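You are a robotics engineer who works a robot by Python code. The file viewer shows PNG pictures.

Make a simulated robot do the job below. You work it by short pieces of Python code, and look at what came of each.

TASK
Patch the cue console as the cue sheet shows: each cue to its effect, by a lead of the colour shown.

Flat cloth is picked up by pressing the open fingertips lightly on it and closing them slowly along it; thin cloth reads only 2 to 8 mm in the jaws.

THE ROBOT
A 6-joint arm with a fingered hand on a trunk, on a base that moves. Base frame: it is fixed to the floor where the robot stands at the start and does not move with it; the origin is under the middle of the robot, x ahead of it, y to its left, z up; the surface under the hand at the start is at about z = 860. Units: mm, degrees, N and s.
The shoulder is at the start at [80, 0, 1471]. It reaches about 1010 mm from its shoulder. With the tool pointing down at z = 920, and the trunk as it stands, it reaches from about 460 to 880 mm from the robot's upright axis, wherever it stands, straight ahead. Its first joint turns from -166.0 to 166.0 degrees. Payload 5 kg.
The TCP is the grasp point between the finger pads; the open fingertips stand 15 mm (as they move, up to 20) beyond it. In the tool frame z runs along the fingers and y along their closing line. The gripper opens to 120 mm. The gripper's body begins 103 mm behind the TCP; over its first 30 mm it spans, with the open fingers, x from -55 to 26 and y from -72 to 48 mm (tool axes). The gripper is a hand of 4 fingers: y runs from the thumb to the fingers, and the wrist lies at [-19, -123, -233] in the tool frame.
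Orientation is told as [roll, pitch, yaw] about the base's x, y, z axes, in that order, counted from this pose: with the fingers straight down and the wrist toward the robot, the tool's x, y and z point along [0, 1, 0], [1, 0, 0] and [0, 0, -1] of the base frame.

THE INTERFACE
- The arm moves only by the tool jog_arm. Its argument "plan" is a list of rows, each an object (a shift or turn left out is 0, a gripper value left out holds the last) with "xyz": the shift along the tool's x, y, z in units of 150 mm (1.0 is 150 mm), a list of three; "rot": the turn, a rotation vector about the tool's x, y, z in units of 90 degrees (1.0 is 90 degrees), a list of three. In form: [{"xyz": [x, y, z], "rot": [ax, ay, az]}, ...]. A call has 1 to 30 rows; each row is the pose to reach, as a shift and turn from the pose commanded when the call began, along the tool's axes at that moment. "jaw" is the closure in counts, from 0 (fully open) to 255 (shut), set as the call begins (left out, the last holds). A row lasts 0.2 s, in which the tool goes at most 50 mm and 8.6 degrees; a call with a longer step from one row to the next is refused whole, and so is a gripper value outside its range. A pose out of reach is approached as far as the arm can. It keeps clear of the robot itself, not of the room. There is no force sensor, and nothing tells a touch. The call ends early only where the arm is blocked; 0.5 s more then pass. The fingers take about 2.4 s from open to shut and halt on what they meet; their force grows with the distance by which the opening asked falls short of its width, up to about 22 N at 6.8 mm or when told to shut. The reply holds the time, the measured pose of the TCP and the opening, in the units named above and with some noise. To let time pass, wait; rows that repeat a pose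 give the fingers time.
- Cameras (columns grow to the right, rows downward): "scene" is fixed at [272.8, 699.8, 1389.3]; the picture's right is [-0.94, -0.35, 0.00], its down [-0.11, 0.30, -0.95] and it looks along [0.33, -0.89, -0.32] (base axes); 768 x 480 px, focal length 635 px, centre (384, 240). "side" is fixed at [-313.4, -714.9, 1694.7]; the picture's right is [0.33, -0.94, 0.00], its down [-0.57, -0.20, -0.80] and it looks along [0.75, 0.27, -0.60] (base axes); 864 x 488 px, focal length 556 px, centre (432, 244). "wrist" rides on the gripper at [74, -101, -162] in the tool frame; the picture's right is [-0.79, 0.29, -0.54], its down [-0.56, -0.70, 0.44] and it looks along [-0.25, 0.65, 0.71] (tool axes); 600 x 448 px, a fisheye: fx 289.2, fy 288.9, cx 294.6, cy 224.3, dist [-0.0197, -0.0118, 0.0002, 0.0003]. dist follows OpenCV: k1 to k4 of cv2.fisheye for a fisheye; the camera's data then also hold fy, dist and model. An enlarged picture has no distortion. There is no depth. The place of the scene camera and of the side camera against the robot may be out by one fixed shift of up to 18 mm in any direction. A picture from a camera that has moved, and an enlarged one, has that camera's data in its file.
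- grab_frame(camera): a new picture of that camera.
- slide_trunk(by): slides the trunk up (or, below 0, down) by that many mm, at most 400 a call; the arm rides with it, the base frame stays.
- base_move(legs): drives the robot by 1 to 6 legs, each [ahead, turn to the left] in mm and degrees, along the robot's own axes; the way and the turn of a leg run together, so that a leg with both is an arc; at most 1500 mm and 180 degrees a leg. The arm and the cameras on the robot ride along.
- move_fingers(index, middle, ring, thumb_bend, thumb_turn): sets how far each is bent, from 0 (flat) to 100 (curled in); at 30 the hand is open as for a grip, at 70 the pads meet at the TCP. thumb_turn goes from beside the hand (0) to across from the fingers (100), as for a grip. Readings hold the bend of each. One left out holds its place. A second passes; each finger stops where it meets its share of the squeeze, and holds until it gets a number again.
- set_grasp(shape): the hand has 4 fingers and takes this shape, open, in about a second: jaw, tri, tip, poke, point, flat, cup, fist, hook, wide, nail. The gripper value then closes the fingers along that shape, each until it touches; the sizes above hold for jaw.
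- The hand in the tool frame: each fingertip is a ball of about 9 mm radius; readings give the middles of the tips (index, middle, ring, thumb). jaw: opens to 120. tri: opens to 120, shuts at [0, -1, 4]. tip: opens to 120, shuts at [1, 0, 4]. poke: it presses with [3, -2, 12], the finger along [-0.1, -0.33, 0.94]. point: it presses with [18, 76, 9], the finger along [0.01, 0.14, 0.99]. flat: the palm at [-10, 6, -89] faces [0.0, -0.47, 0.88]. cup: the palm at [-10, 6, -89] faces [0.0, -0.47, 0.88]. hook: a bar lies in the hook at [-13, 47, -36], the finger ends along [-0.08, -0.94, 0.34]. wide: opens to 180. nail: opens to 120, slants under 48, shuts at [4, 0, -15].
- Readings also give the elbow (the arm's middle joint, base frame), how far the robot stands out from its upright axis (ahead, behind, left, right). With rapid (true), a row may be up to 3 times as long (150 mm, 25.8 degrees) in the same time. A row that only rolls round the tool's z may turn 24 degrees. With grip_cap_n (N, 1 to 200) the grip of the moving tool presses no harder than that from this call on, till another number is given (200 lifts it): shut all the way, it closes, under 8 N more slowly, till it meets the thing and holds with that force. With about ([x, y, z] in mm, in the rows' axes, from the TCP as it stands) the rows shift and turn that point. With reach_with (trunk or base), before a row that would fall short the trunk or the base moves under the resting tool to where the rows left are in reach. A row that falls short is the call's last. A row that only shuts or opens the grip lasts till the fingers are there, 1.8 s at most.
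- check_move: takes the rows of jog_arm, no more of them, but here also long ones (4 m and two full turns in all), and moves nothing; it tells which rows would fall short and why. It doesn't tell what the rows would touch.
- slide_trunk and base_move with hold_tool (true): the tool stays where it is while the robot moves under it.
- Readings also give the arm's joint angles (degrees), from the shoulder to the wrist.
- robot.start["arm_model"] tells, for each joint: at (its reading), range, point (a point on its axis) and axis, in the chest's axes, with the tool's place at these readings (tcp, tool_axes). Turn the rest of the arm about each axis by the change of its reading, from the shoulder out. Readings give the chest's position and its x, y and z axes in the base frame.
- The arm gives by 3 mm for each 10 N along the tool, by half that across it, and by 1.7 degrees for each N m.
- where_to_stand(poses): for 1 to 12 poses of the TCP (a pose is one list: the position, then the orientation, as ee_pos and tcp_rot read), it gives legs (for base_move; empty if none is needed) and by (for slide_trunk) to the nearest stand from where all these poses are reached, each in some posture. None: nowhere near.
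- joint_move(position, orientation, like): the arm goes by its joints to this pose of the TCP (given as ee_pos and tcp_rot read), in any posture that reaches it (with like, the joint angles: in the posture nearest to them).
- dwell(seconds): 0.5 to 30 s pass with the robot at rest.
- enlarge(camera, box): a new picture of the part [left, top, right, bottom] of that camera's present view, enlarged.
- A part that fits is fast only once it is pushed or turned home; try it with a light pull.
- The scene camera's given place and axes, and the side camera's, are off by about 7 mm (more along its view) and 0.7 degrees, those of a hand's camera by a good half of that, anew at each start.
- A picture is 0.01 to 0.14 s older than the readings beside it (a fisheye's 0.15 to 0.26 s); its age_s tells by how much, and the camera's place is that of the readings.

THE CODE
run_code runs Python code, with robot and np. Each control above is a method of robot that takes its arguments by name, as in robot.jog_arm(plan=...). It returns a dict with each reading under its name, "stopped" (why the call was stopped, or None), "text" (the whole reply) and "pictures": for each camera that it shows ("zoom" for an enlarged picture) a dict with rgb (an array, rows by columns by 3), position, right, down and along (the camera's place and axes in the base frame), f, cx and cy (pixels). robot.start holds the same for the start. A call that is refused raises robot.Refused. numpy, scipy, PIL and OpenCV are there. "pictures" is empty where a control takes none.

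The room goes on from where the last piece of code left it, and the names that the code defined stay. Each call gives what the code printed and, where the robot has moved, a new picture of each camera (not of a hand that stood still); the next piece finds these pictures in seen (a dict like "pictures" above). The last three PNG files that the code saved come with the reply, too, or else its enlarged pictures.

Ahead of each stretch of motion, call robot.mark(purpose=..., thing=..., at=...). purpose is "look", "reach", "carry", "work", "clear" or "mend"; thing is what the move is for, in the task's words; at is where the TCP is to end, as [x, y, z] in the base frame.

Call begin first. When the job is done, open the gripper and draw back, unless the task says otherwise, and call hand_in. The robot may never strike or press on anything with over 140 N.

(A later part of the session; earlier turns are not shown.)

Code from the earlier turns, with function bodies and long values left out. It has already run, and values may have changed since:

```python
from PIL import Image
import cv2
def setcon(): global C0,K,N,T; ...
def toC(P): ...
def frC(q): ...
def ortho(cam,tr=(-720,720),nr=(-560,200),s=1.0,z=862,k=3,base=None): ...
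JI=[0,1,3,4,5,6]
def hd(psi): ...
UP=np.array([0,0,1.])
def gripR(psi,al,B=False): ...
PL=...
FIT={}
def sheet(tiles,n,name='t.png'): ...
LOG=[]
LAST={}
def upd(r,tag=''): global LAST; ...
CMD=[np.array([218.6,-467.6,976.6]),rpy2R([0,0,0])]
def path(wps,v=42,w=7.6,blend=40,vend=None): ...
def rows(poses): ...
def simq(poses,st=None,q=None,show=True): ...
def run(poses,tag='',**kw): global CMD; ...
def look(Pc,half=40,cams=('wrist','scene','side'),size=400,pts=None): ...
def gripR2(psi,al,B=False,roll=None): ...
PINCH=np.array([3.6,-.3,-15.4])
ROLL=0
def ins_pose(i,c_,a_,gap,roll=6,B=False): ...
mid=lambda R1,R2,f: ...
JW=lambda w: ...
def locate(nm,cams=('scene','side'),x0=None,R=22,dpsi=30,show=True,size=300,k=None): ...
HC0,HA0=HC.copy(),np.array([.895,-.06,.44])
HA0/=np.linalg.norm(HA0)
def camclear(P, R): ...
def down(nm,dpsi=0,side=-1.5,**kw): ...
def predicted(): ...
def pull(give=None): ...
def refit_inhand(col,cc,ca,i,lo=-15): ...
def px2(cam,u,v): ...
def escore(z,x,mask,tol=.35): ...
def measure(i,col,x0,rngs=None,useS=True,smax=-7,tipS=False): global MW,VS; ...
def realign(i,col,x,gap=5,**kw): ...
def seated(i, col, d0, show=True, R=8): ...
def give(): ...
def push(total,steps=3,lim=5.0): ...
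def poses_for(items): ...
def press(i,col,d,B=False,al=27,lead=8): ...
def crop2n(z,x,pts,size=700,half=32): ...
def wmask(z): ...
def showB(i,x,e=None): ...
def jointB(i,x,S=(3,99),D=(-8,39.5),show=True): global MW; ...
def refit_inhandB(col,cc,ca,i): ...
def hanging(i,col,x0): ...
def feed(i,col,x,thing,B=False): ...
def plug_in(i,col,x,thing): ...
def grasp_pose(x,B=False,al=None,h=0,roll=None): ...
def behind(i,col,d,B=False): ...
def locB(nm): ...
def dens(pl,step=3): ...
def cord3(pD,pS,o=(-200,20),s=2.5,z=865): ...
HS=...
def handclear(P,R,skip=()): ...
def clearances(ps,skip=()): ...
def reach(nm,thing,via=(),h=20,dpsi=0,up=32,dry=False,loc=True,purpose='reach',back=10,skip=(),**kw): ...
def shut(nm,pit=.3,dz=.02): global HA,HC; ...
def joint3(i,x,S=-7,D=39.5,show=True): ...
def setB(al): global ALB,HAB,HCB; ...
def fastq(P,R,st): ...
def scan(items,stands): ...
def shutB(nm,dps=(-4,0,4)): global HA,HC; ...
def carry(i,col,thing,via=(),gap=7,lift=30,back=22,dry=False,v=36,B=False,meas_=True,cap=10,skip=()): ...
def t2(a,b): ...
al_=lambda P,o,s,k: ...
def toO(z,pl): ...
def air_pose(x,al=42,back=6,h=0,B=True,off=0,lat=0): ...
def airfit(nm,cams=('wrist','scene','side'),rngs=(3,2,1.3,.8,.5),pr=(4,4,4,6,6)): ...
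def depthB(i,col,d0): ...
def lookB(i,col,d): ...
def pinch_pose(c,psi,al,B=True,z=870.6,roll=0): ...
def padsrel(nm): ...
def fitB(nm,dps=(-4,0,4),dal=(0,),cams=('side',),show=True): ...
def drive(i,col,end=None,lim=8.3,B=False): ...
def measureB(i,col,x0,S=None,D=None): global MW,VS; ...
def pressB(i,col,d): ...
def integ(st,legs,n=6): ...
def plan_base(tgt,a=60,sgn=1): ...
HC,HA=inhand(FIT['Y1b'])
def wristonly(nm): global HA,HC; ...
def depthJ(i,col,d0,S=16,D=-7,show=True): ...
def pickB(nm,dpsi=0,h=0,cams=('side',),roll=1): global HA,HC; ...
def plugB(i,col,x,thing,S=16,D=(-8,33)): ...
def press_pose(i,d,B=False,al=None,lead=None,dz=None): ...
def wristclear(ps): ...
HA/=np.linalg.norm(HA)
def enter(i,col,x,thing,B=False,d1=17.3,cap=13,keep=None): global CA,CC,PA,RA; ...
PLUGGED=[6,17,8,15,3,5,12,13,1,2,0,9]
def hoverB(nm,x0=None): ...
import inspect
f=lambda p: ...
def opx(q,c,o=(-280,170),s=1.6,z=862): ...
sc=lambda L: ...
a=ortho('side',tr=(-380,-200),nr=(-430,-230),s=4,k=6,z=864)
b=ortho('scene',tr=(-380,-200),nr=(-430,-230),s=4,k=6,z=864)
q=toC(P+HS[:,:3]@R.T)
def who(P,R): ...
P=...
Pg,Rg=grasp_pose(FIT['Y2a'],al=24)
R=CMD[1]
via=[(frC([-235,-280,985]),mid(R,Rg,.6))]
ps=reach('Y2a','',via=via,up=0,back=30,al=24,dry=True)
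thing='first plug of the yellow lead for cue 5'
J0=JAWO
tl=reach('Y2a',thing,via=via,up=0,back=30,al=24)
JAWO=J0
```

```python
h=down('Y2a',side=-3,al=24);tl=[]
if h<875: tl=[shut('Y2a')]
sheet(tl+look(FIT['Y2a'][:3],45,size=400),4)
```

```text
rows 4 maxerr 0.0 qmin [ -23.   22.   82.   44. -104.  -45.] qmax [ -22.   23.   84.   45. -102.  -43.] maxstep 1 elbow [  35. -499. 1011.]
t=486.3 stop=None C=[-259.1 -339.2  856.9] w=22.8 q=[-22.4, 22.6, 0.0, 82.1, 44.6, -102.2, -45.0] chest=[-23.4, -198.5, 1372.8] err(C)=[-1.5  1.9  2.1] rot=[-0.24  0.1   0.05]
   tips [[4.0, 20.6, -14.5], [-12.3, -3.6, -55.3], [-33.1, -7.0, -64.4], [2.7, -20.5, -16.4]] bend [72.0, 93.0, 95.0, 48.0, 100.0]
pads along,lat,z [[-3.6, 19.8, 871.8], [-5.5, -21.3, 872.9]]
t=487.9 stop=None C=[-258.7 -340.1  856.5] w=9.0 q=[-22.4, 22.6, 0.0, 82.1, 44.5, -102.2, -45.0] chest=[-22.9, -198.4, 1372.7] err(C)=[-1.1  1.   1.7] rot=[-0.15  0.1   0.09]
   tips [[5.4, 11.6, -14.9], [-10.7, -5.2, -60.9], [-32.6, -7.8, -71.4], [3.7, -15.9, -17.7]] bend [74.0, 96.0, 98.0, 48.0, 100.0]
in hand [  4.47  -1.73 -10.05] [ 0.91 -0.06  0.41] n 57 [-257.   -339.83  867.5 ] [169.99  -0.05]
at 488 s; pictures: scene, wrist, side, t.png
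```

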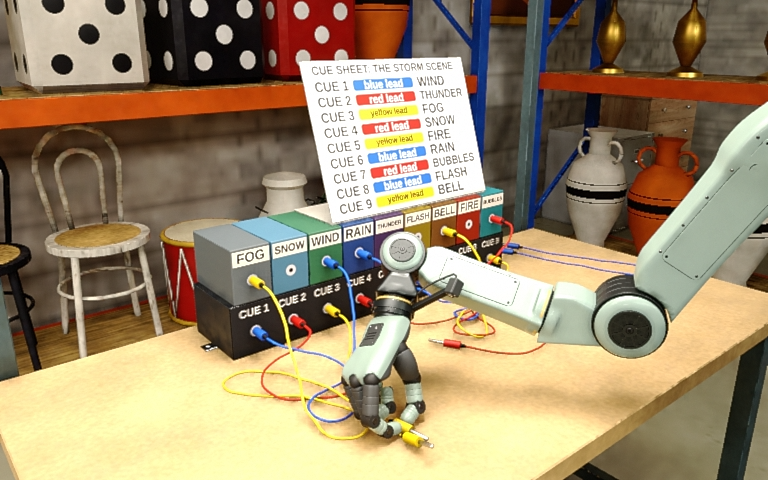

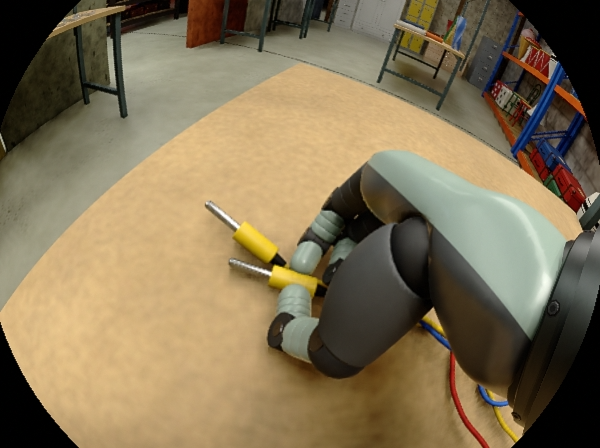

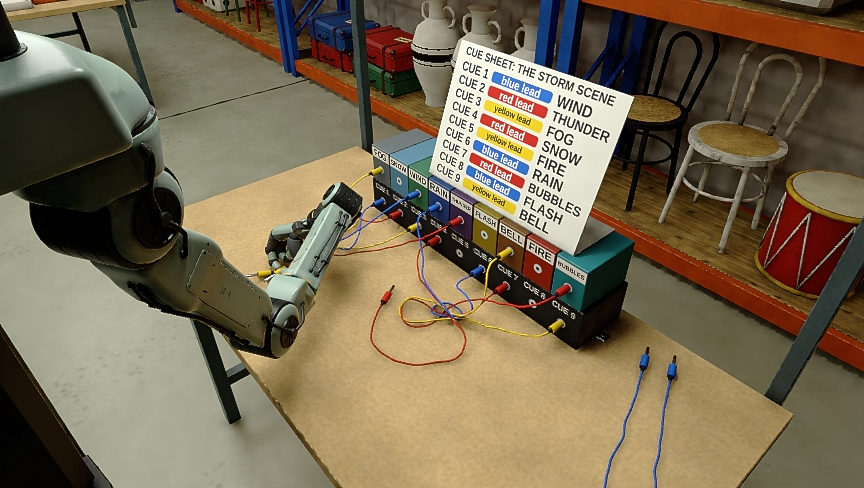

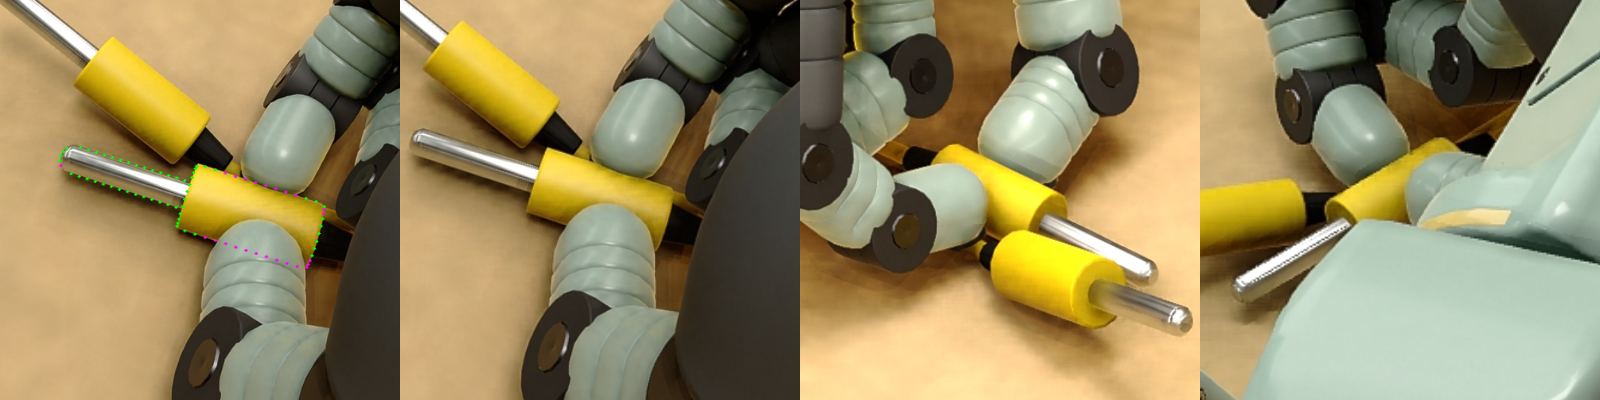

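```python
P,R=CMD
robot.mark(purpose='carry',thing=thing,at=(K[4]-50*N).round().tolist())
run([(P+UP*4,R),(P+UP*11+T*1,R),(P+UP*20+T*5-N*6,R),(P+UP*26+T*12-N*18,R)],'lift',jaw=255,grip_cap_n=8)
sheet(look(CMD[0]+CMD[1]@HC,55,size=450),3)
```

```text
t=489.2 stop=None C=[-245.9 -358.4  880. ] w=7.1 q=[-22.4, 19.9, 0.0, 90.4, 45.5, -106.2, -40.9] chest=[-22.9, -198.4, 1372.7] err(C)=[-0.3  0.7 -0.8] rot=[-0.06 -0.1   0.13]
   tips [[5.5, 12.7, -13.6], [-11.3, -3.3, -69.4], [-33.2, -4.8, -77.5], [3.7, -15.9, -17.7]] bend [74.0, 100.0, 100.0, 48.0, 100.0]
at 489 s; pictures: scene, wrist, side, t.png
```

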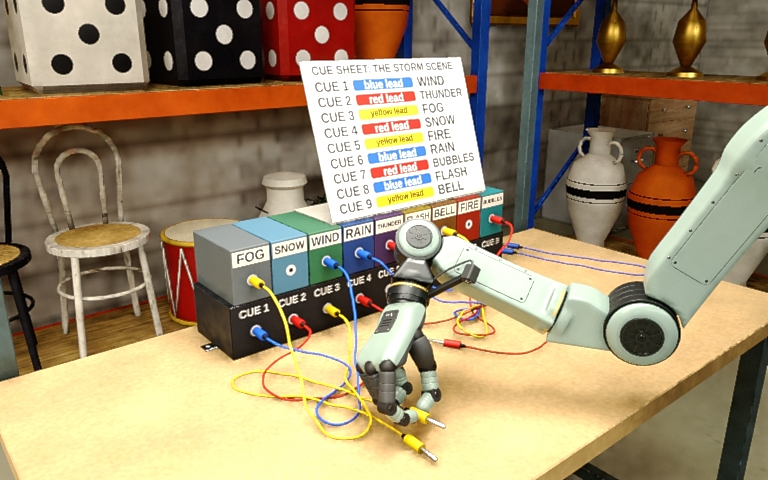

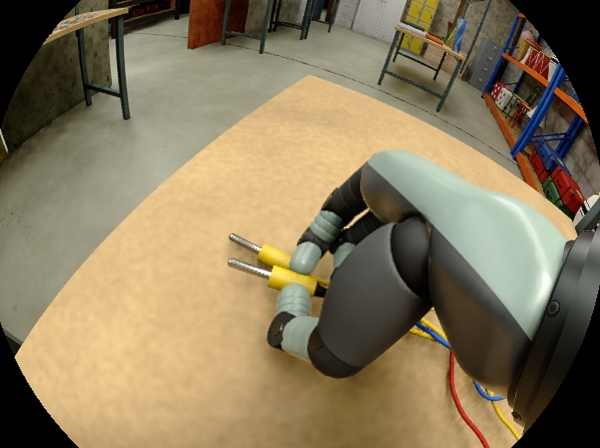

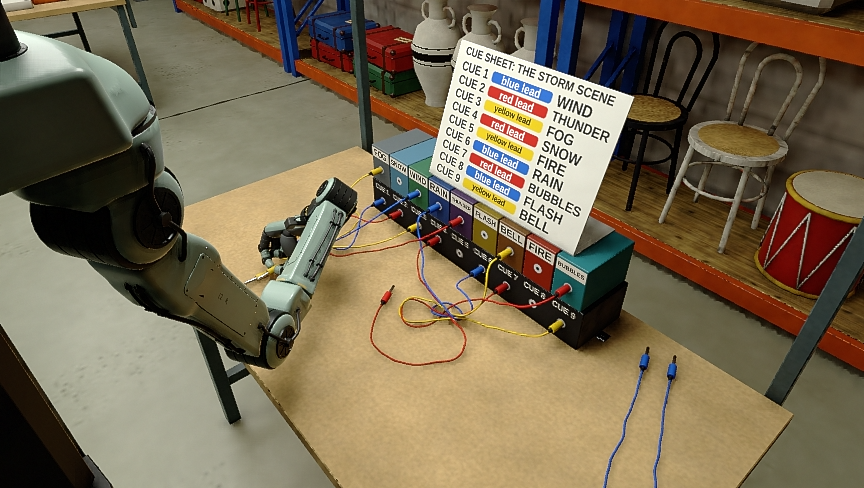

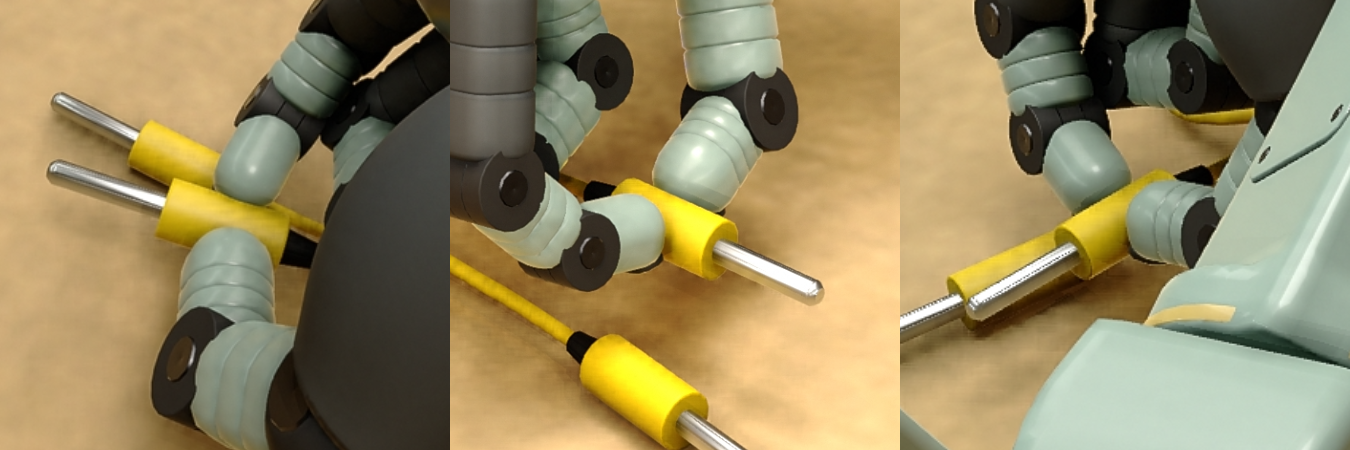

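```python
def carry2(i,col,thing,wps,gap=7,roll=6,back=20,dry=False,v=40,w=8.2,cap=9,skip=(),split=None,up=2,meas_=True):
    Pi,Ri=ins_pose(i,HC,HA,gap,roll=roll)
    ps=path(list(wps)+[(Pi-back*N+UP*up,Ri),(Pi,Ri)],v=v,w=w,blend=30)
    end=[ins_pose(i,HC,HA,-17,roll=roll),press_pose(i,16),press_pose(i,33)]
    Q,e=simq(ps+end);clearances(ps+end,skip)
    if dry: return ps,Q
    assert e<2 and Q[:,3].min()>18
    robot.mark(purpose='carry',thing=thing,at=Pi.round().tolist())
    r=run(ps,'carry',jaw=255,grip_cap_n=cap);upd(robot.dwell(seconds=0.5))
    if LAST['gripper_width']<3.5: print('LOST THE PLUG');return None
    if meas_: return measure(i,col,predicted())
GA=lambda psi,al=24:gripR(psi,al)
w1=[(frC([-205,-430,885]),GA(170)),(frC([-135,-490,905]),GA(172))]
ps=path(w1,v=36,w=7.6,blend=30);Q,e=simq(ps);print(Q[-1].round())
save=list(CMD);CMD=[ps[-1][0],ps[-1][1]];q0=LAST['joint angles'];LAST['joint angles']=Q[-1].tolist()
Ri=ins_pose(4,HC,HA,7,roll=1)[1]
w2=[(frC([-70,-410,985]),GA(-125)),(frC([5,-295,995]),GA(-55)),(frC([42,-185,950]),mid(GA(-20),Ri,.7)),(frC([33,-122,930]),Ri)]
ps2,Q2=carry2(4,'y',thing,w2,roll=1,back=22,up=9,dry=True,v=44,w=8.4)
CMD=save;LAST['joint angles']=q0
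for p,q in list(zip(ps2,Q2))[::2]: print(toC(p[0]).round(),q[JI].round())
print(len(ps),len(ps2))
```

```text
rows 7 maxerr 11.0 qmin [ -23.   -1.   93.   46. -115.  -40.] qmax [ -19.   18.  123.   50. -107.  -35.] maxstep 6 elbow [ 123. -631.  965.]
[ -19.   -1.    0.  123.   50. -115.  -35.]
rows 31 maxerr 44.7 qmin [ -22.  -15.   71.  -48. -115.  -33.] qmax [ -2.  32. 147.  49. -95. 124.] maxstep 10 elbow [ 140. -663.  964.]
hand-console 18 (row 28) hand-plugs 4 (row 28) cam 18 / 34
[-132. -486.  909.] [ -18.   -2.  124.   49. -115.  -33.]
[-117. -467.  928.] [ -12.   -5.  131.   48. -113.  -25.]
[-100. -447.  948.] [  -6.   -7.  137.   45. -110.  -15.]
[ -83. -426.  969.] [  -3.  -10.  144.   39. -106.   -5.]
[ -66. -404.  985.] [  -2.  -12.  147.   31. -103.    5.]
[ -49. -378.  988.] [ -3. -14. 147.  20. -98.  16.]
[ -32. -351.  990.] [ -7. -15. 147.   7. -95.  30.]
[ -14. -325.  992.] [-13. -13. 147.  -8. -96.  45.]
[   3. -298.  994.] [ -18.   -9.  147.  -23. -101.   58.]
[  15. -265.  983.] [ -21.   -4.  141.  -34. -105.   71.]
[  27. -230.  968.] [ -22.    2.  132.  -42. -109.   83.]
[  39. -195.  954.] [ -21.    9.  120.  -48. -114.   95.]
[  30. -122.  929.] [ -18.   20.  100.  -47. -113.  108.]
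[  2. -65. 900.] [ -18.   27.   82.  -44. -106.  116.]
7 28
at 489 s; pictures: none, as the robot has not moved
```

```python
GA=lambda psi,al=24,roll=0:gripR2(psi,al,False,roll)
def trial(w1,w2,i,show=2,**kw):
    global CMD
    ps=path(w1,v=36,w=7.6,blend=30);Q,e=simq(ps)
    save=list(CMD);CMD=[ps[-1][0],ps[-1][1]];q0=LAST['joint angles'];LAST['joint angles']=Q[-1].tolist()
    try: ps2,Q2=carry2(i,'y','',w2,dry=True,**kw)
    finally: CMD=save;LAST['joint angles']=q0
    for p,q in list(zip(ps2,Q2))[::show]: print(toC(p[0]).round(),q[JI].round())
    print(len(ps),len(ps2));return ps,ps2
w1=[(frC([-210,-420,885]),GA(170,24,-6)),(frC([-150,-465,897]),GA(174,24,-10))]
w2=[(frC([-85,-365,950]),GA(-125,28,-4)),(frC([-5,-265,965]),GA(-55,33,4)),(frC([42,-175,948]),GA(-5,32,4)),(frC([33,-120,930]),mid(Ri,GA(0,31,3),.5))]
pa,pb=trial(w1,w2,4,roll=1,back=22,up=9,v=44,w=8.4)
```

```text
rows 6 maxerr 0.0 qmin [ -22.   -1.   93.   47. -110.  -42.] qmax [ -14.   18.  117.   57. -107.  -41.] maxstep 7 elbow [ 127. -631.  965.]
rows 30 maxerr 0.0 qmin [ -20.  -16.   71.  -46. -109.  -40.] qmax [  2.  32. 143.  56. -81. 124.] maxstep 12 elbow [ 137. -654.  964.]
hand-console 18 (row 27) hand-plugs 4 (row 27) cam 18 / 34
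[-146. -460.  900.] [ -12.   -2.  118.   56. -109.  -40.]
[-131. -435.  913.] [  -7.   -5.  123.   54. -105.  -32.]
[-113. -408.  927.] [  -2.   -8.  129.   50. -100.  -22.]
[ -95. -381.  941.] [  1. -10. 134.  44. -96. -10.]
[ -77. -355.  951.] [  2. -12. 139.  35. -90.   2.]
[ -59. -332.  955.] [  1. -15. 141.  26. -84.  15.]
[ -40. -309.  958.] [ -2. -16. 143.  14. -81.  32.]
[ -21. -285.  962.] [ -7. -15. 143.  -1. -82.  50.]
[  -3. -261.  964.] [-12. -11. 142. -15. -88.  67.]
[  12. -232.  959.] [-17.  -6. 136. -29. -93.  82.]
[  28. -202.  953.] [ -20.    0.  128.  -39. -101.   95.]
[  39. -163.  944.] [ -19.    9.  116.  -46. -108.  106.]
[ 12. -89. 912.] [ -18.   23.   91.  -45. -108.  113.]
[  2. -52. 894.] [ -17.   29.   79.  -44. -104.  117.]
6 27
at 489 s; pictures: none, as the robot has not moved
```

```python
w1=[(frC([-210,-420,885]),GA(170,24,-6)),(frC([-150,-480,897]),GA(172,24,-10))]
w2=[(frC([-105,-350,950]),GA(-125,28,-4)),(frC([-20,-245,965]),GA(-55,33,4)),(frC([42,-170,948]),GA(-5,32,4)),(frC([33,-120,930]),mid(Ri,GA(0,31,3),.5))]
pa,pb=trial(w1,w2,4,show=30,roll=1,back=22,up=9,v=44,w=8.4)
run(pa,'draw')
a=ortho('scene',tr=(-460,60),nr=(-560,10),s=1.6,k=6);b=ortho('side',tr=(-460,60),nr=(-560,10),s=1.6,k=6)
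Image.fromarray(np.hstack([a,b])).save('o.png')
```

```text
rows 7 maxerr 0.0 qmin [ -22.   -2.   93.   47. -111.  -42.] qmax [ -15.   18.  118.   57. -107.  -41.] maxstep 5 elbow [ 129. -638.  964.]
rows 30 maxerr 0.0 qmin [ -20.  -13.   71.  -46. -110.  -40.] qmax [ -2.  32. 141.  57. -81. 124.] maxstep 13 elbow [ 139. -659.  964.]
hand-console 18 (row 27) hand-plugs 4 (row 27) cam 18 / 34
[-148. -473.  900.] [ -14.   -3.  119.   57. -110.  -40.]
7 27
t=491.2 stop=None C=[-151.4 -477.5  896.8] w=7.1 q=[-15.2, -2.0, 0.0, 117.6, 56.8, -110.4, -42.4] chest=[-22.8, -198.6, 1372.7] err(C)=[-1.4  2.5 -0.2] rot=[-0.14 -0.02  0.06]
   tips [[5.5, 12.7, -13.6], [-11.3, -3.3, -69.4], [-33.2, -4.8, -77.5], [3.7, -15.9, -17.7]] bend [74.0, 100.0, 100.0, 48.0, 100.0]
at 491 s; pictures: scene, wrist, side, o.png
```

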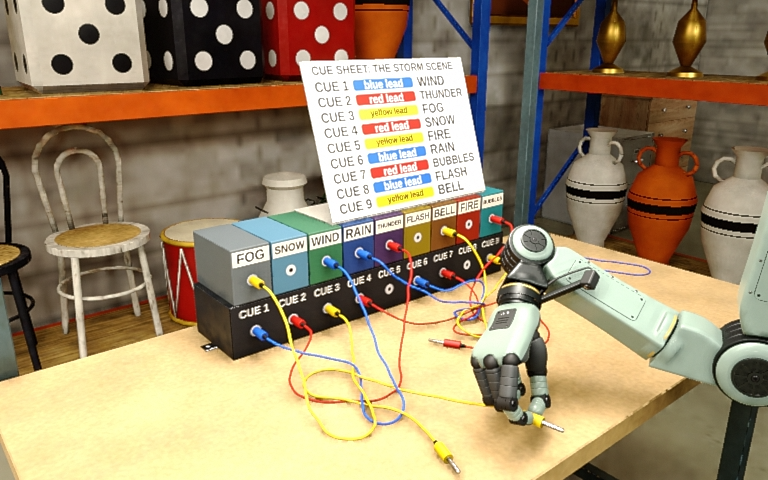

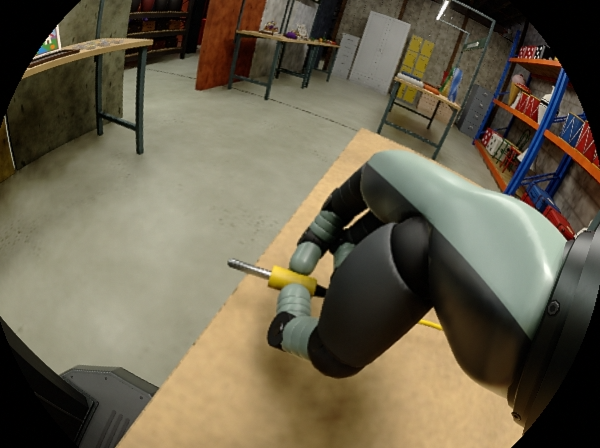

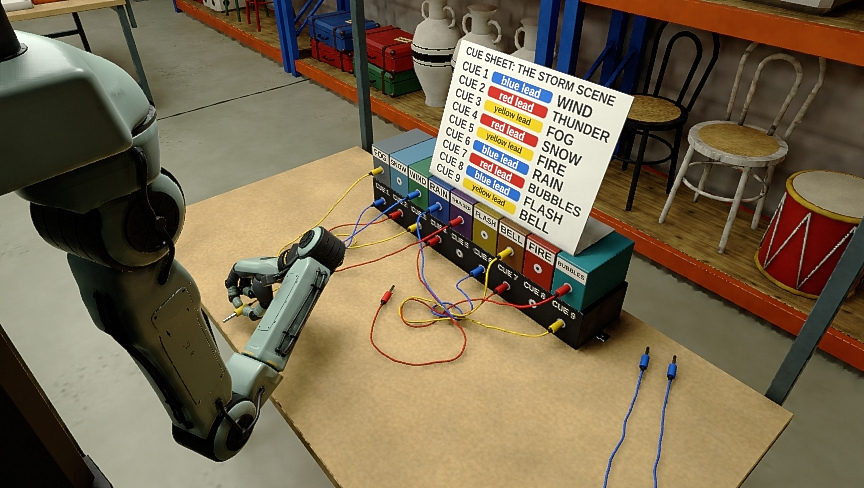

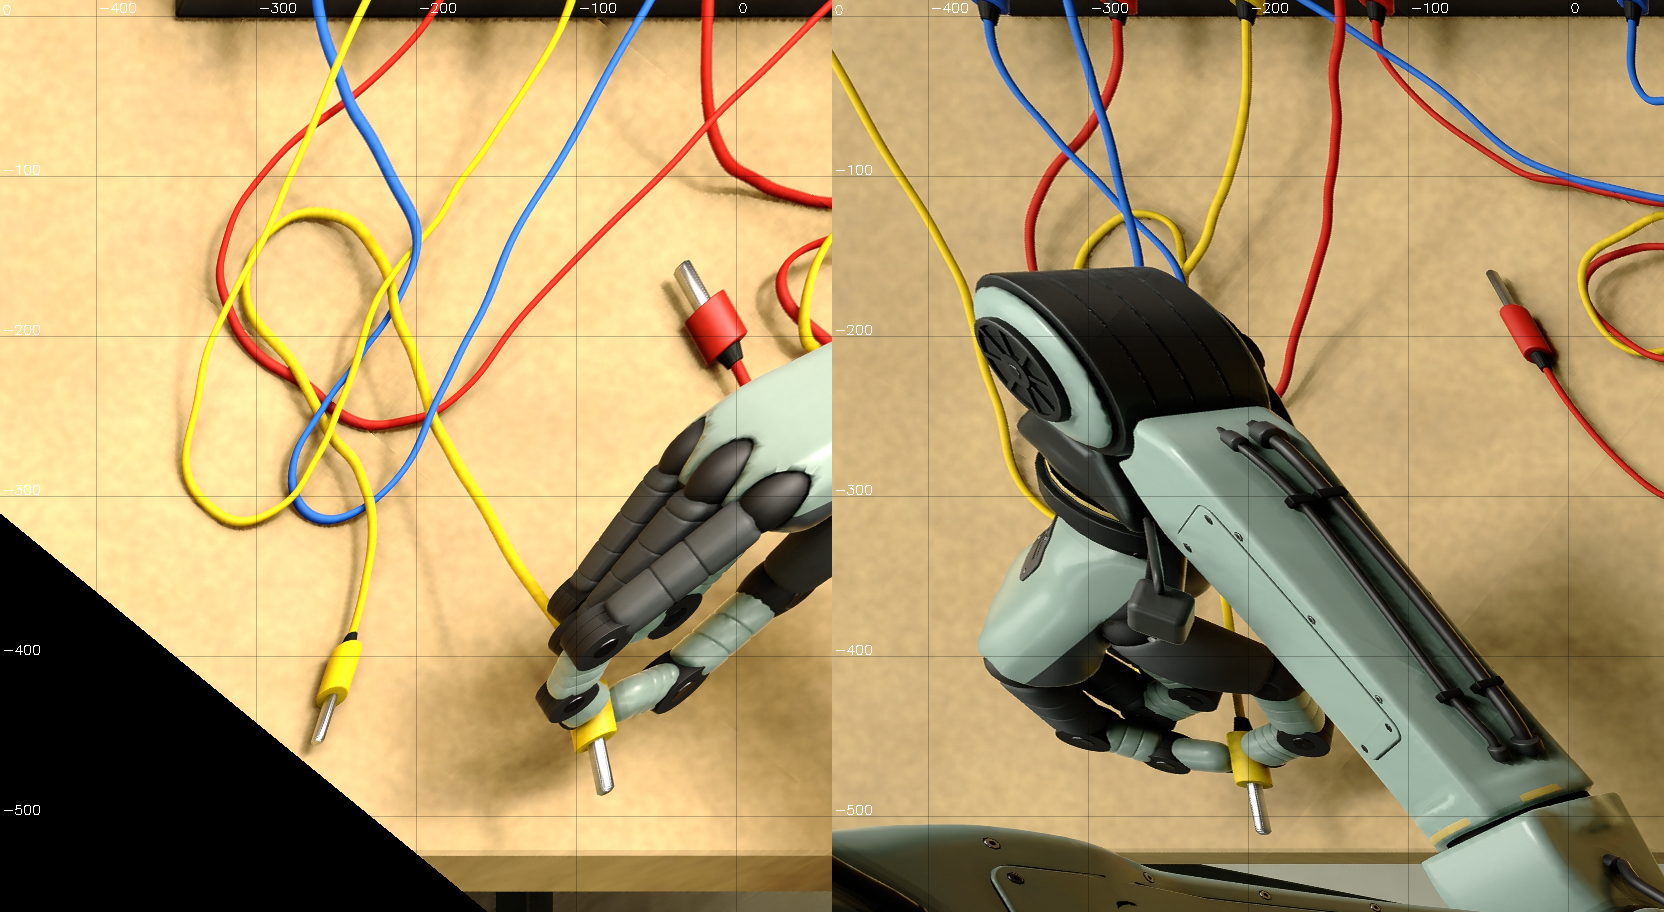

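```python
ps,Q=carry2(4,'y',thing,w2,roll=1,back=22,up=9,v=44,w=8.4,dry=True)
c=robot.check_move(plan=rows(ps));print(c['text'][:300])
if 'short' not in c['text'] or 'no row' in c['text'].lower():
    x=carry2(4,'y',thing,w2,roll=1,back=22,up=9,v=44,w=8.4)
```

```text
rows 30 maxerr 0.0 qmin [ -20.  -13.   71.  -46. -110.  -40.] qmax [ -2.  32. 141.  57. -81. 124.] maxstep 13 elbow [ 139. -659.  964.]
hand-console 18 (row 27) hand-plugs 4 (row 27) cam 18 / 34
every row is in reach
fingertips at the last pose, as now bent (base frame): [[639.0, -420.0, 909.0], [615.0, -388.0, 953.0], [597.0, -373.0, 952.0], [651.0, -395.0, 911.0]]
rows 30 maxerr 0.0 qmin [ -20.  -13.   71.  -46. -110.  -40.] qmax [ -2.  32. 141.  57. -81. 124.] maxstep 13 elbow [ 139. -659.  964.]
hand-console 18 (row 27) hand-plugs 4 (row 27) cam 18 / 34
t=497.1 stop=None C=[  0.8 -52.8 893. ] w=6.2 q=[-17.2, 28.6, 0.0, 79.2, -43.8, -104.2, 116.3] chest=[-23.3, -198.5, 1372.7] err(C)=[-0.7 -0.8 -1.2] rot=[ 0.18 -0.1  -0.15]
   tips [[5.3, 11.5, -14.0], [-11.3, -3.3, -69.4], [-33.2, -4.8, -77.5], [3.7, -15.9, -17.7]] bend [74.0, 100.0, 100.0, 48.0, 100.0]
wloc [4, 5, 12, 14, 15] [ 0.05 -0.53 -0.57  0.04  0.03  0.04] rms 0.18
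w 50 tip-socket t,n,z [ 0.95 -5.44  1.38] yaw 0.7 pitch 2.5
w 50 tip-socket t,n,z [ 0.9  -5.45  1.47] yaw 0.7 pitch 2.4
w 49 tip-socket t,n,z [ 0.96 -5.43  1.39] yaw 0.7 pitch 2.6
w+s 49+11 tip-socket t,n,z [ 0.73 -5.48  1.83] yaw 0.9 pitch 2.5
used tip-socket t,n,z [ 0.8  -5.47  1.68] yaw 0.8 pitch 2.5
at 498 s; pictures: scene, wrist, side, t.png
```

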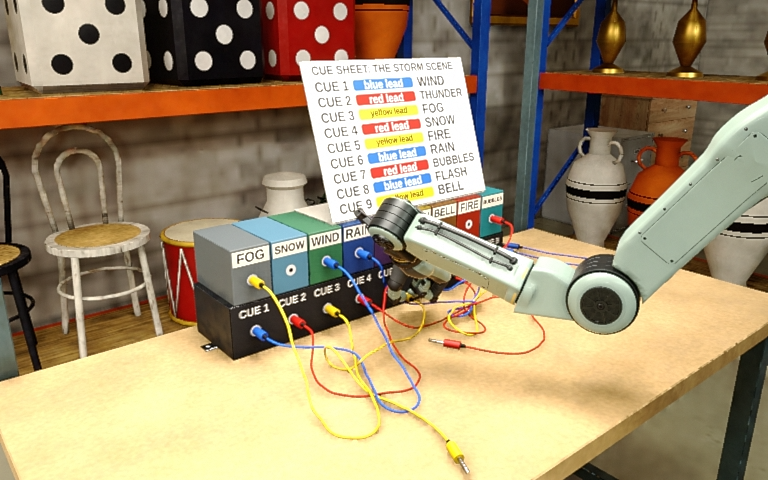

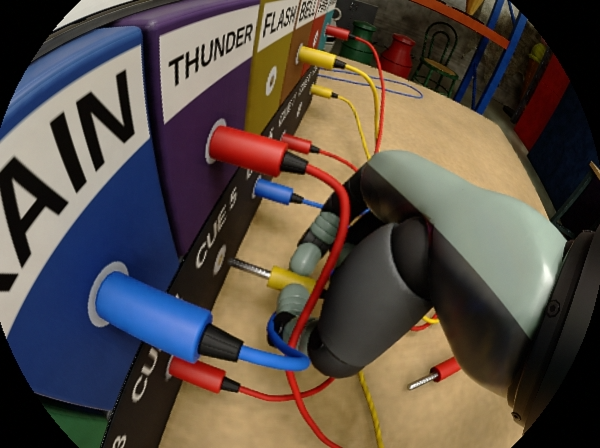

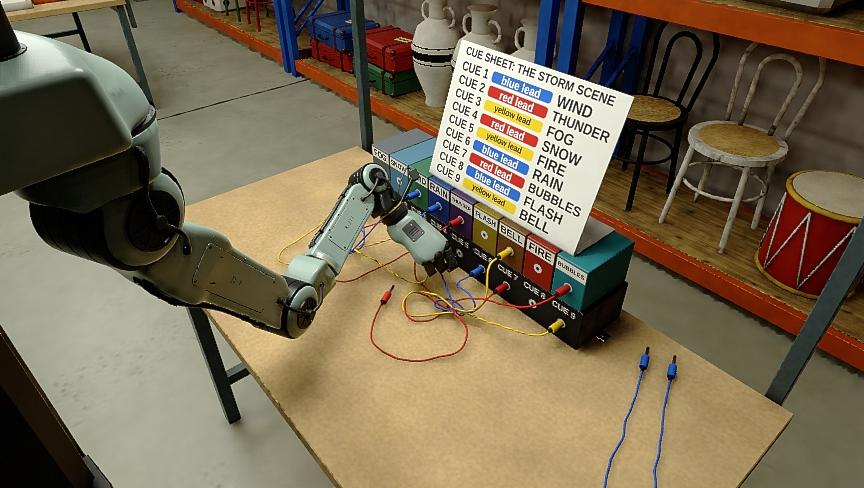

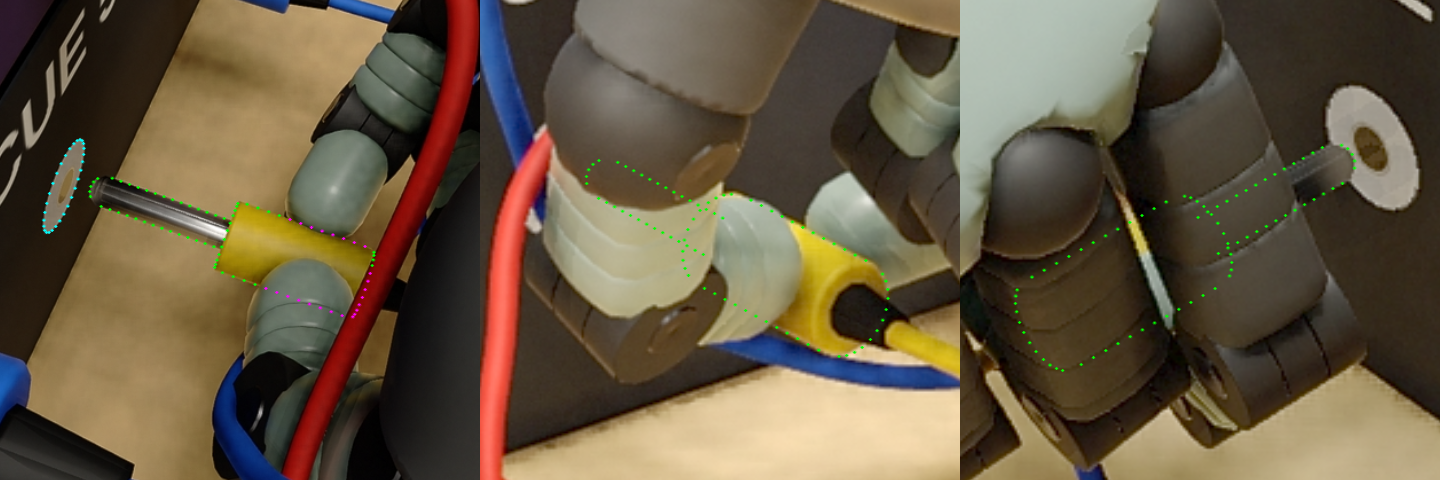

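```python
x=joint3(4,x,show=False)
d=plug_in(4,'y',x,thing);print(d,give())
```

```text
joint 69 tip-socket t,n,z [ 0.87 -5.49  1.57] yaw 1.0 pitch 2.2
joint 68 tip-socket t,n,z [ 0.89 -5.49  1.53] yaw 1.0 pitch 2.2
[53, 11, 8]
clear at feed (np.float64(21.1), np.float64(4.8))
t=499.4 stop=None C=[  0.4 -37.5 895.1] w=6.2 q=[-16.2, 31.6, 0.0, 74.7, -42.8, -103.6, 115.0] chest=[-23.5, -198.3, 1372.7] err(C)=[-1.1 -1.   0.7] rot=[0.04 0.23 0.18]
   tips [[5.3, 11.5, -14.0], [-11.3, -3.3, -69.4], [-33.2, -4.8, -77.5], [2.6, -14.8, -17.5]] bend [74.0, 100.0, 100.0, 48.0, 100.0]
slip -0.3 (fit -0.1) ang 0.6 n 38
t=500.7 stop=None C=[  1.2 -31.5 895.5] w=5.3 q=[-16.0, 32.4, 0.0, 73.2, -42.7, -102.8, 115.6] chest=[-22.7, -197.5, 1372.9] err(C)=[-0.3 -1.8  1.1] rot=[0.06 0.34 0.41]
   tips [[4.6, 12.4, -13.3], [-11.3, -3.3, -69.4], [-33.2, -4.8, -77.5], [1.6, -15.5, -17.2]] bend [74.0, 100.0, 100.0, 48.0, 100.0]
slip -0.9 (fit -0.7) ang 1.0 n 35
depth about 14.6 give 1.8 ang 1.0
t=502.5 stop=None C=[  2.4 -53.4 886.8] w=16.0 q=[-18.4, 29.2, 0.0, 75.6, -46.1, -104.4, 123.8] chest=[-22.9, -196.5, 1372.5] err(C)=[ 0.   0.1 -0.6] rot=[0.04 0.2  0.15]
   tips [[5.0, 16.3, -15.4], [-11.1, -3.9, -56.1], [-32.2, -7.6, -65.1], [2.8, -18.0, -16.5]] bend [73.0, 93.0, 95.0, 48.0, 100.0]
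t=504.0 stop=None C=[  2.7 -53.5 886.7] w=0.7 q=[-18.4, 29.3, 0.0, 75.5, -46.1, -104.4, 123.8] chest=[-23.0, -196.5, 1372.5] err(C)=[ 0.3  0.1 -0.7] rot=[0.08 0.1  0.28]
   tips [[6.2, 8.3, -13.7], [-10.8, -4.7, -59.7], [-33.4, -8.2, -68.9], [3.2, -11.7, -16.0]] bend [75.0, 95.0, 97.0, 50.0, 100.0]
t=505.1 stop=None C=[  2.9 -46.8 886.8] w=1.6 q=[-18.0, 30.2, 0.0, 73.8, -45.9, -103.5, 124.2] chest=[-24.4, -195.8, 1372.9] err(C)=[ 0.6 -2.2 -0.9] rot=[0.04 0.   0.15]
   tips [[6.2, 8.3, -13.7], [-11.6, -4.4, -65.5], [-33.2, -6.9, -74.3], [2.0, -12.4, -16.5]] bend [75.0, 98.0, 100.0, 50.0, 100.0]
t=506.3 stop=None C=[  3.  -41.  886.1] w=1.5 q=[-17.7, 31.1, 0.0, 72.1, -45.8, -103.0, 124.5] chest=[-23.6, -196.6, 1373.7] err(C)=[ 0.9 -5.3 -1.8] rot=[-0.1   0.1   0.19]
   tips [[5.3, 8.5, -14.7], [-11.6, -4.4, -65.5], [-33.2, -6.9, -74.3], [0.8, -12.3, -17.0]] bend [75.0, 98.0, 100.0, 50.0, 100.0]
t=507.2 stop=None C=[  2.1 -33.5 888.2] w=1.4 q=[-17.3, 32.3, 0.0, 70.1, -45.7, -102.1, 124.9] chest=[-24.0, -196.5, 1373.7] err(C)=[ 0.3 -6.8 -0.3] rot=[-0.1   0.1   0.19]
   tips [[5.3, 8.5, -14.7], [-11.6, -4.4, -65.5], [-33.2, -6.9, -74.3], [0.8, -12.3, -17.0]] bend [75.0, 98.0, 100.0, 50.0, 100.0]
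wloc [3, 12, 13, 14] [-0.16  0.99 -0.05 -0.1   0.   -0.13] rms 0.11
depth 30.0  at the mouth t 0.13 z 0.18  yaw -2.5 pitch 1.5 n [29, 0]
pads rel socket t,n,z [[9.1, -36.9, -2.2], [-12.2, -39.0, -2.2]]
29.5 6.873254617931496
at 508 s; pictures: scene, wrist, side, t.png
```

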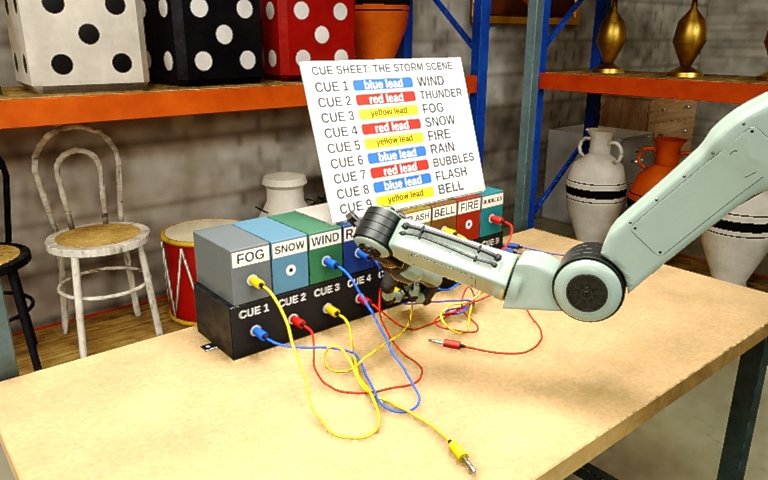

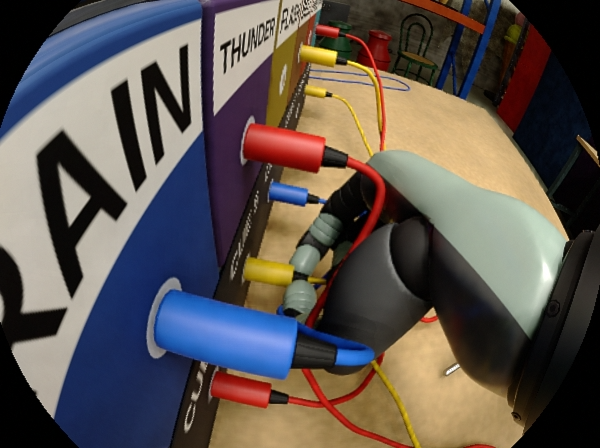

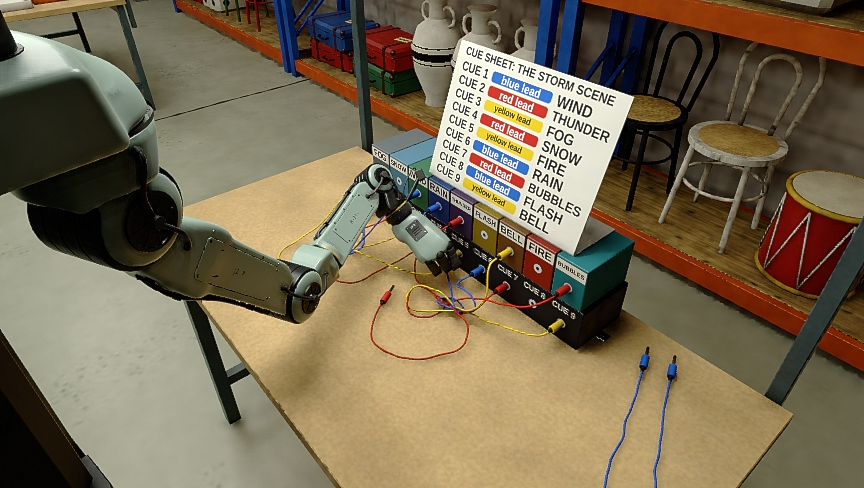

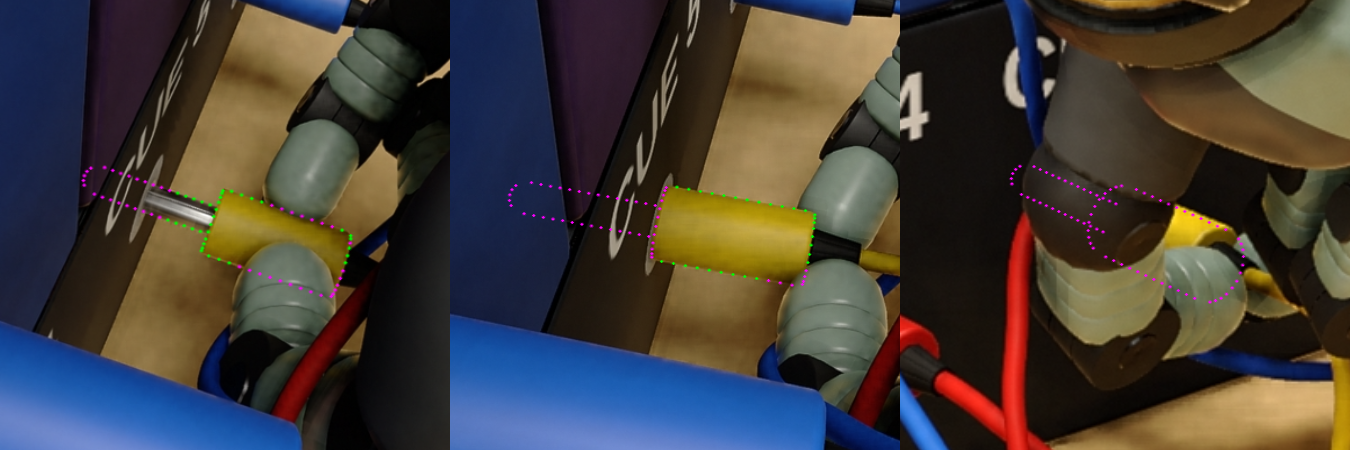

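```python
pull();PLUGGED.append(4)
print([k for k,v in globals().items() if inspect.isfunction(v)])
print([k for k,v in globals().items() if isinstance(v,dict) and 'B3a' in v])
for k,v in list(globals().items()):
    if isinstance(v,dict) and 'B3a' in v and k!='FIT':
        print(k,{n:(np.round(toC(np.array(u)[:3])[:2]).tolist(),np.round(np.array(u)[3:4]).tolist()) for n,u in v.items() if np.ndim(u)==1 and len(u)>=3})
for tag,l in LOG:
    if tag=='down':
        P,R=l['cmd'];xx=R[:,0];print(l.get('time',l.get('t')),toC(P).round(),'xdir psi %.0f'%np.degrees(np.arctan2(xx@T,xx@N)),'al %.0f'%np.degrees(np.arcsin(xx[2])),'roll %.0f'%np.degrees(np.arcsin(R[2,1])),'dz %.1f'%(l['ee_pos'][2]-P[2]))
print(HS.round(0))
```

```text
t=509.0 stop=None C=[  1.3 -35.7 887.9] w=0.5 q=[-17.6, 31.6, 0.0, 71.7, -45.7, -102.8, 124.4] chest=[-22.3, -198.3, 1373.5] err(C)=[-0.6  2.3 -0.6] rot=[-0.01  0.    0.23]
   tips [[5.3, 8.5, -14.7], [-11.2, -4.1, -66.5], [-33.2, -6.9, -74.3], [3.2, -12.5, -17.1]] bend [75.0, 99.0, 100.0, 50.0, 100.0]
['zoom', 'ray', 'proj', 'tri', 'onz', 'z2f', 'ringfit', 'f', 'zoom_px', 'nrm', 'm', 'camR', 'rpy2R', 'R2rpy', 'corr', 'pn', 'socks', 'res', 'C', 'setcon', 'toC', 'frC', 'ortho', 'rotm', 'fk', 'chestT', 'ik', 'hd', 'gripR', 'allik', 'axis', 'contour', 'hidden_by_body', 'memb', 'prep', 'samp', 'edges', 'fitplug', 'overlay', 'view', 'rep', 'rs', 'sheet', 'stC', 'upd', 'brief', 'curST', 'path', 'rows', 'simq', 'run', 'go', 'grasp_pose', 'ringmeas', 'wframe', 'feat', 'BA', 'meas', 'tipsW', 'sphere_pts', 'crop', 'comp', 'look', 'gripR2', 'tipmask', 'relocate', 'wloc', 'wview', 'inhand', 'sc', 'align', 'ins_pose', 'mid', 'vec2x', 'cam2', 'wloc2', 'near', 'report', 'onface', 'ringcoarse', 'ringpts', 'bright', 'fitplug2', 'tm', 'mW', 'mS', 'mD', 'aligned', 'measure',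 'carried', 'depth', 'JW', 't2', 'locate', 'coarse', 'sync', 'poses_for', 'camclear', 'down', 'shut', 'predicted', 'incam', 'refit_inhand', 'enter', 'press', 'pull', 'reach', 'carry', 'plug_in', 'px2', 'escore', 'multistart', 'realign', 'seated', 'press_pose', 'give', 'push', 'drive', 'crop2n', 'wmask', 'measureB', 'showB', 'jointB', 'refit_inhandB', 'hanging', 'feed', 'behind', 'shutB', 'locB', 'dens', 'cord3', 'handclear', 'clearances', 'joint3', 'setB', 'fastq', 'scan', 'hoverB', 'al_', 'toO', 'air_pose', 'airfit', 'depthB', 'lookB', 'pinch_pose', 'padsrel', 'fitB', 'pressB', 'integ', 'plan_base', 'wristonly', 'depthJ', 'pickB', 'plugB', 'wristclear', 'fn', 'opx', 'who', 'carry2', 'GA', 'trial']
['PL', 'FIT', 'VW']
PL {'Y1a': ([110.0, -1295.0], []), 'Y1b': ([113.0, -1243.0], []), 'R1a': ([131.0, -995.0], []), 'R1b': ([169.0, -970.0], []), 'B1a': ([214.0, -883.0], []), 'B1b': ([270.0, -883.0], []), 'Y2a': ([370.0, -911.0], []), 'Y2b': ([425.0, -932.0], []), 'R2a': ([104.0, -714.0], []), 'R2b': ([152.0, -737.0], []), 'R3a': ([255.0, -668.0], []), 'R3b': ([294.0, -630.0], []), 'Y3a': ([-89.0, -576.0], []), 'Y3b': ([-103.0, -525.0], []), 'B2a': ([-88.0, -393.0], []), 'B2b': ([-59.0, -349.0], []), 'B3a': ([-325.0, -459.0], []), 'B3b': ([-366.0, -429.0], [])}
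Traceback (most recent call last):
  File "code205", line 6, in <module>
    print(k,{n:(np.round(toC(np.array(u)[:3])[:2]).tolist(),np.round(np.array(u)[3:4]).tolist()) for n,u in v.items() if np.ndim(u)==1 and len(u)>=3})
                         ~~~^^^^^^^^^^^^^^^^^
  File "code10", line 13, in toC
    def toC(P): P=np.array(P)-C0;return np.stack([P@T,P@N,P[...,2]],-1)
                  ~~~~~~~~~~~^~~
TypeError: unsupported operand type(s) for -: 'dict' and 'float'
at 509 s; pictures: scene, wrist, side
```

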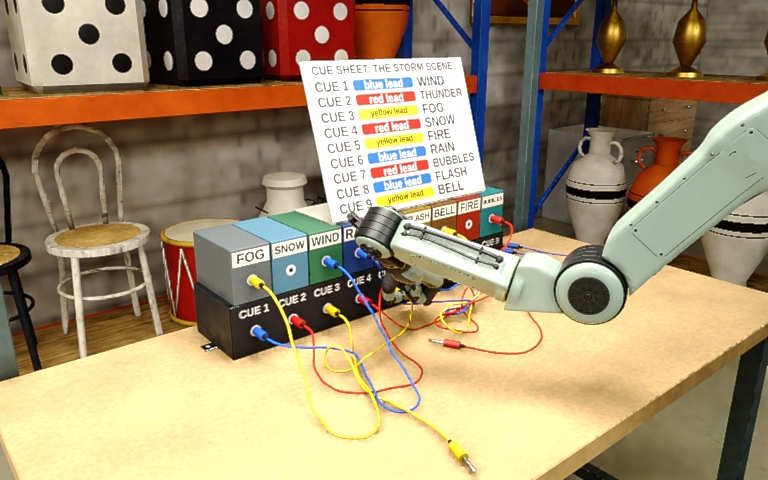

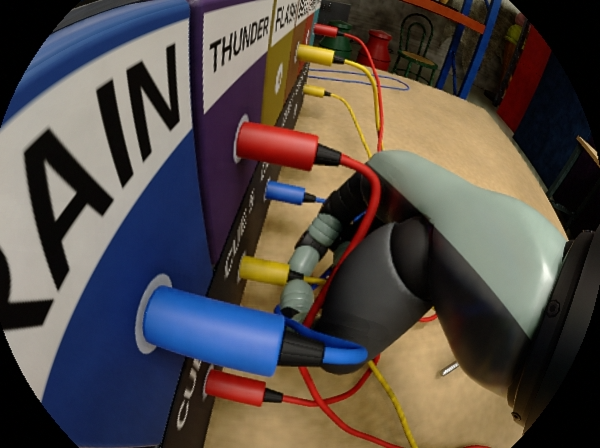

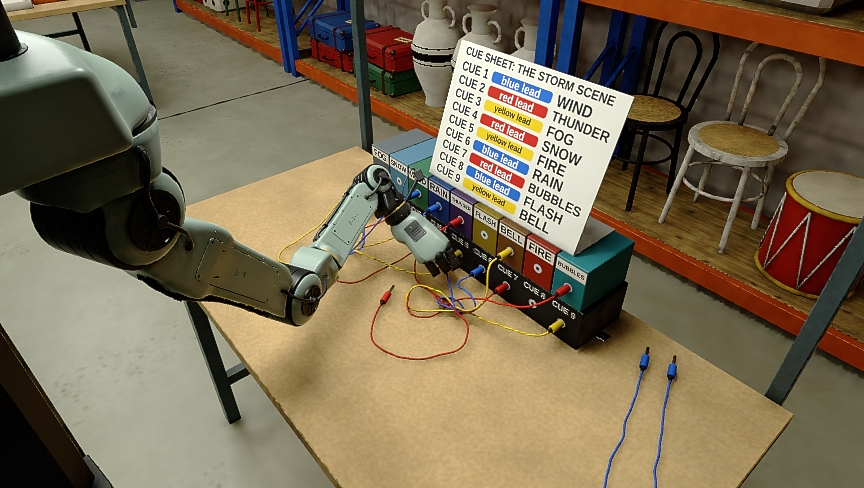

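```python
P0={n:np.r_[v[:2],867.5] for n,v in PL.items()}
print({n:toC(v)[:2].round().tolist() for n,v in P0.items()})
for tag,l in LOG:
    if tag=='down':
        P,R=l['cmd'];xx=R[:,0];print(toC(P).round(),'xdir psi %.0f'%np.degrees(np.arctan2(xx@T,xx@N)),'al %.0f'%np.degrees(np.arcsin(xx[2])),'roll %.0f'%np.degrees(np.arcsin(R[2,1])),'dz %.1f'%(l['ee_pos'][2]-P[2]))
print(HS.round(0).tolist())
```

```text
{'Y1a': [110.0, -1295.0], 'Y1b': [113.0, -1243.0], 'R1a': [131.0, -995.0], 'R1b': [169.0, -970.0], 'B1a': [214.0, -883.0], 'B1b': [270.0, -883.0], 'Y2a': [370.0, -911.0], 'Y2b': [425.0, -932.0], 'R2a': [104.0, -714.0], 'R2b': [152.0, -737.0], 'R3a': [255.0, -668.0], 'R3b': [294.0, -630.0], 'Y3a': [-89.0, -576.0], 'Y3b': [-103.0, -525.0], 'B2a': [-88.0, -393.0], 'B2b': [-59.0, -349.0], 'B3a': [-325.0, -459.0], 'B3b': [-366.0, -429.0]}
[243. -44. 856.] xdir psi 13 al 27 roll 0 dz -0.7
[286. -85. 856.] xdir psi 15 al 27 roll 0 dz -0.4
[ -18. -326.  856.] xdir psi -103 al 27 roll -0 dz 0.2
[ 114. -147.  856.] xdir psi -96 al 27 roll 0 dz 0.4
[ 334. -185.  860.] xdir psi -73 al -33 roll -0 dz 1.8
[ 74. -51. 856.] xdir psi 4 al 27 roll -0 dz 0.2
[ 371. -154.  861.] xdir psi -83 al -35 roll 0 dz 0.5
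[-15. -56. 857.] xdir psi -47 al 28 roll -2 dz 1.8
[-224.  -97.  863.] xdir psi -124 al -46 roll 0 dz 1.5
[ 15. -83. 893.] xdir psi -101 al 12 roll 0 dz -1.3
[ 17. -85. 884.] xdir psi -105 al 10 roll 0 dz 1.1
[-221.  -47.  854.] xdir psi -34 al 11 roll 0 dz 0.3
[-441.   89.  858.] xdir psi -145 al -29 roll -1 dz 6.5
[ -96. -191.  859.] xdir psi -116 al -29 roll -1 dz 1.2
[-484.  123.  858.] xdir psi -159 al -29 roll -1 dz 0.7
[-145. -235.  858.] xdir psi -102 al -29 roll -1 dz 1.2
[-258. -341.  855.] xdir psi 173 al 24 roll 0 dz 2.1
[[4.0, 23.0, -15.0, 9.0], [5.0, 46.0, -17.0, 10.0], [6.0, 65.0, -33.0, 11.0], [8.0, 38.0, -78.0, 13.0], [-12.0, 38.0, -30.0, 11.0], [-14.0, 38.0, -78.0, 13.0], [-11.0, 12.0, -33.0, 10.0], [-34.0, 36.0, -31.0, 11.0], [-33.0, 10.0, -40.0, 10.0], [-36.0, 36.0, -80.0, 13.0], [3.0, -24.0, -16.0, 9.0], [3.0, -48.0, -15.0, 11.0], [3.0, -52.0, -45.0, 13.0], [-10.0, 20.0, -115.0, 30.0], [-10.0, -40.0, -115.0, 30.0]]
at 509 s; pictures: none, as the robot has not moved
```

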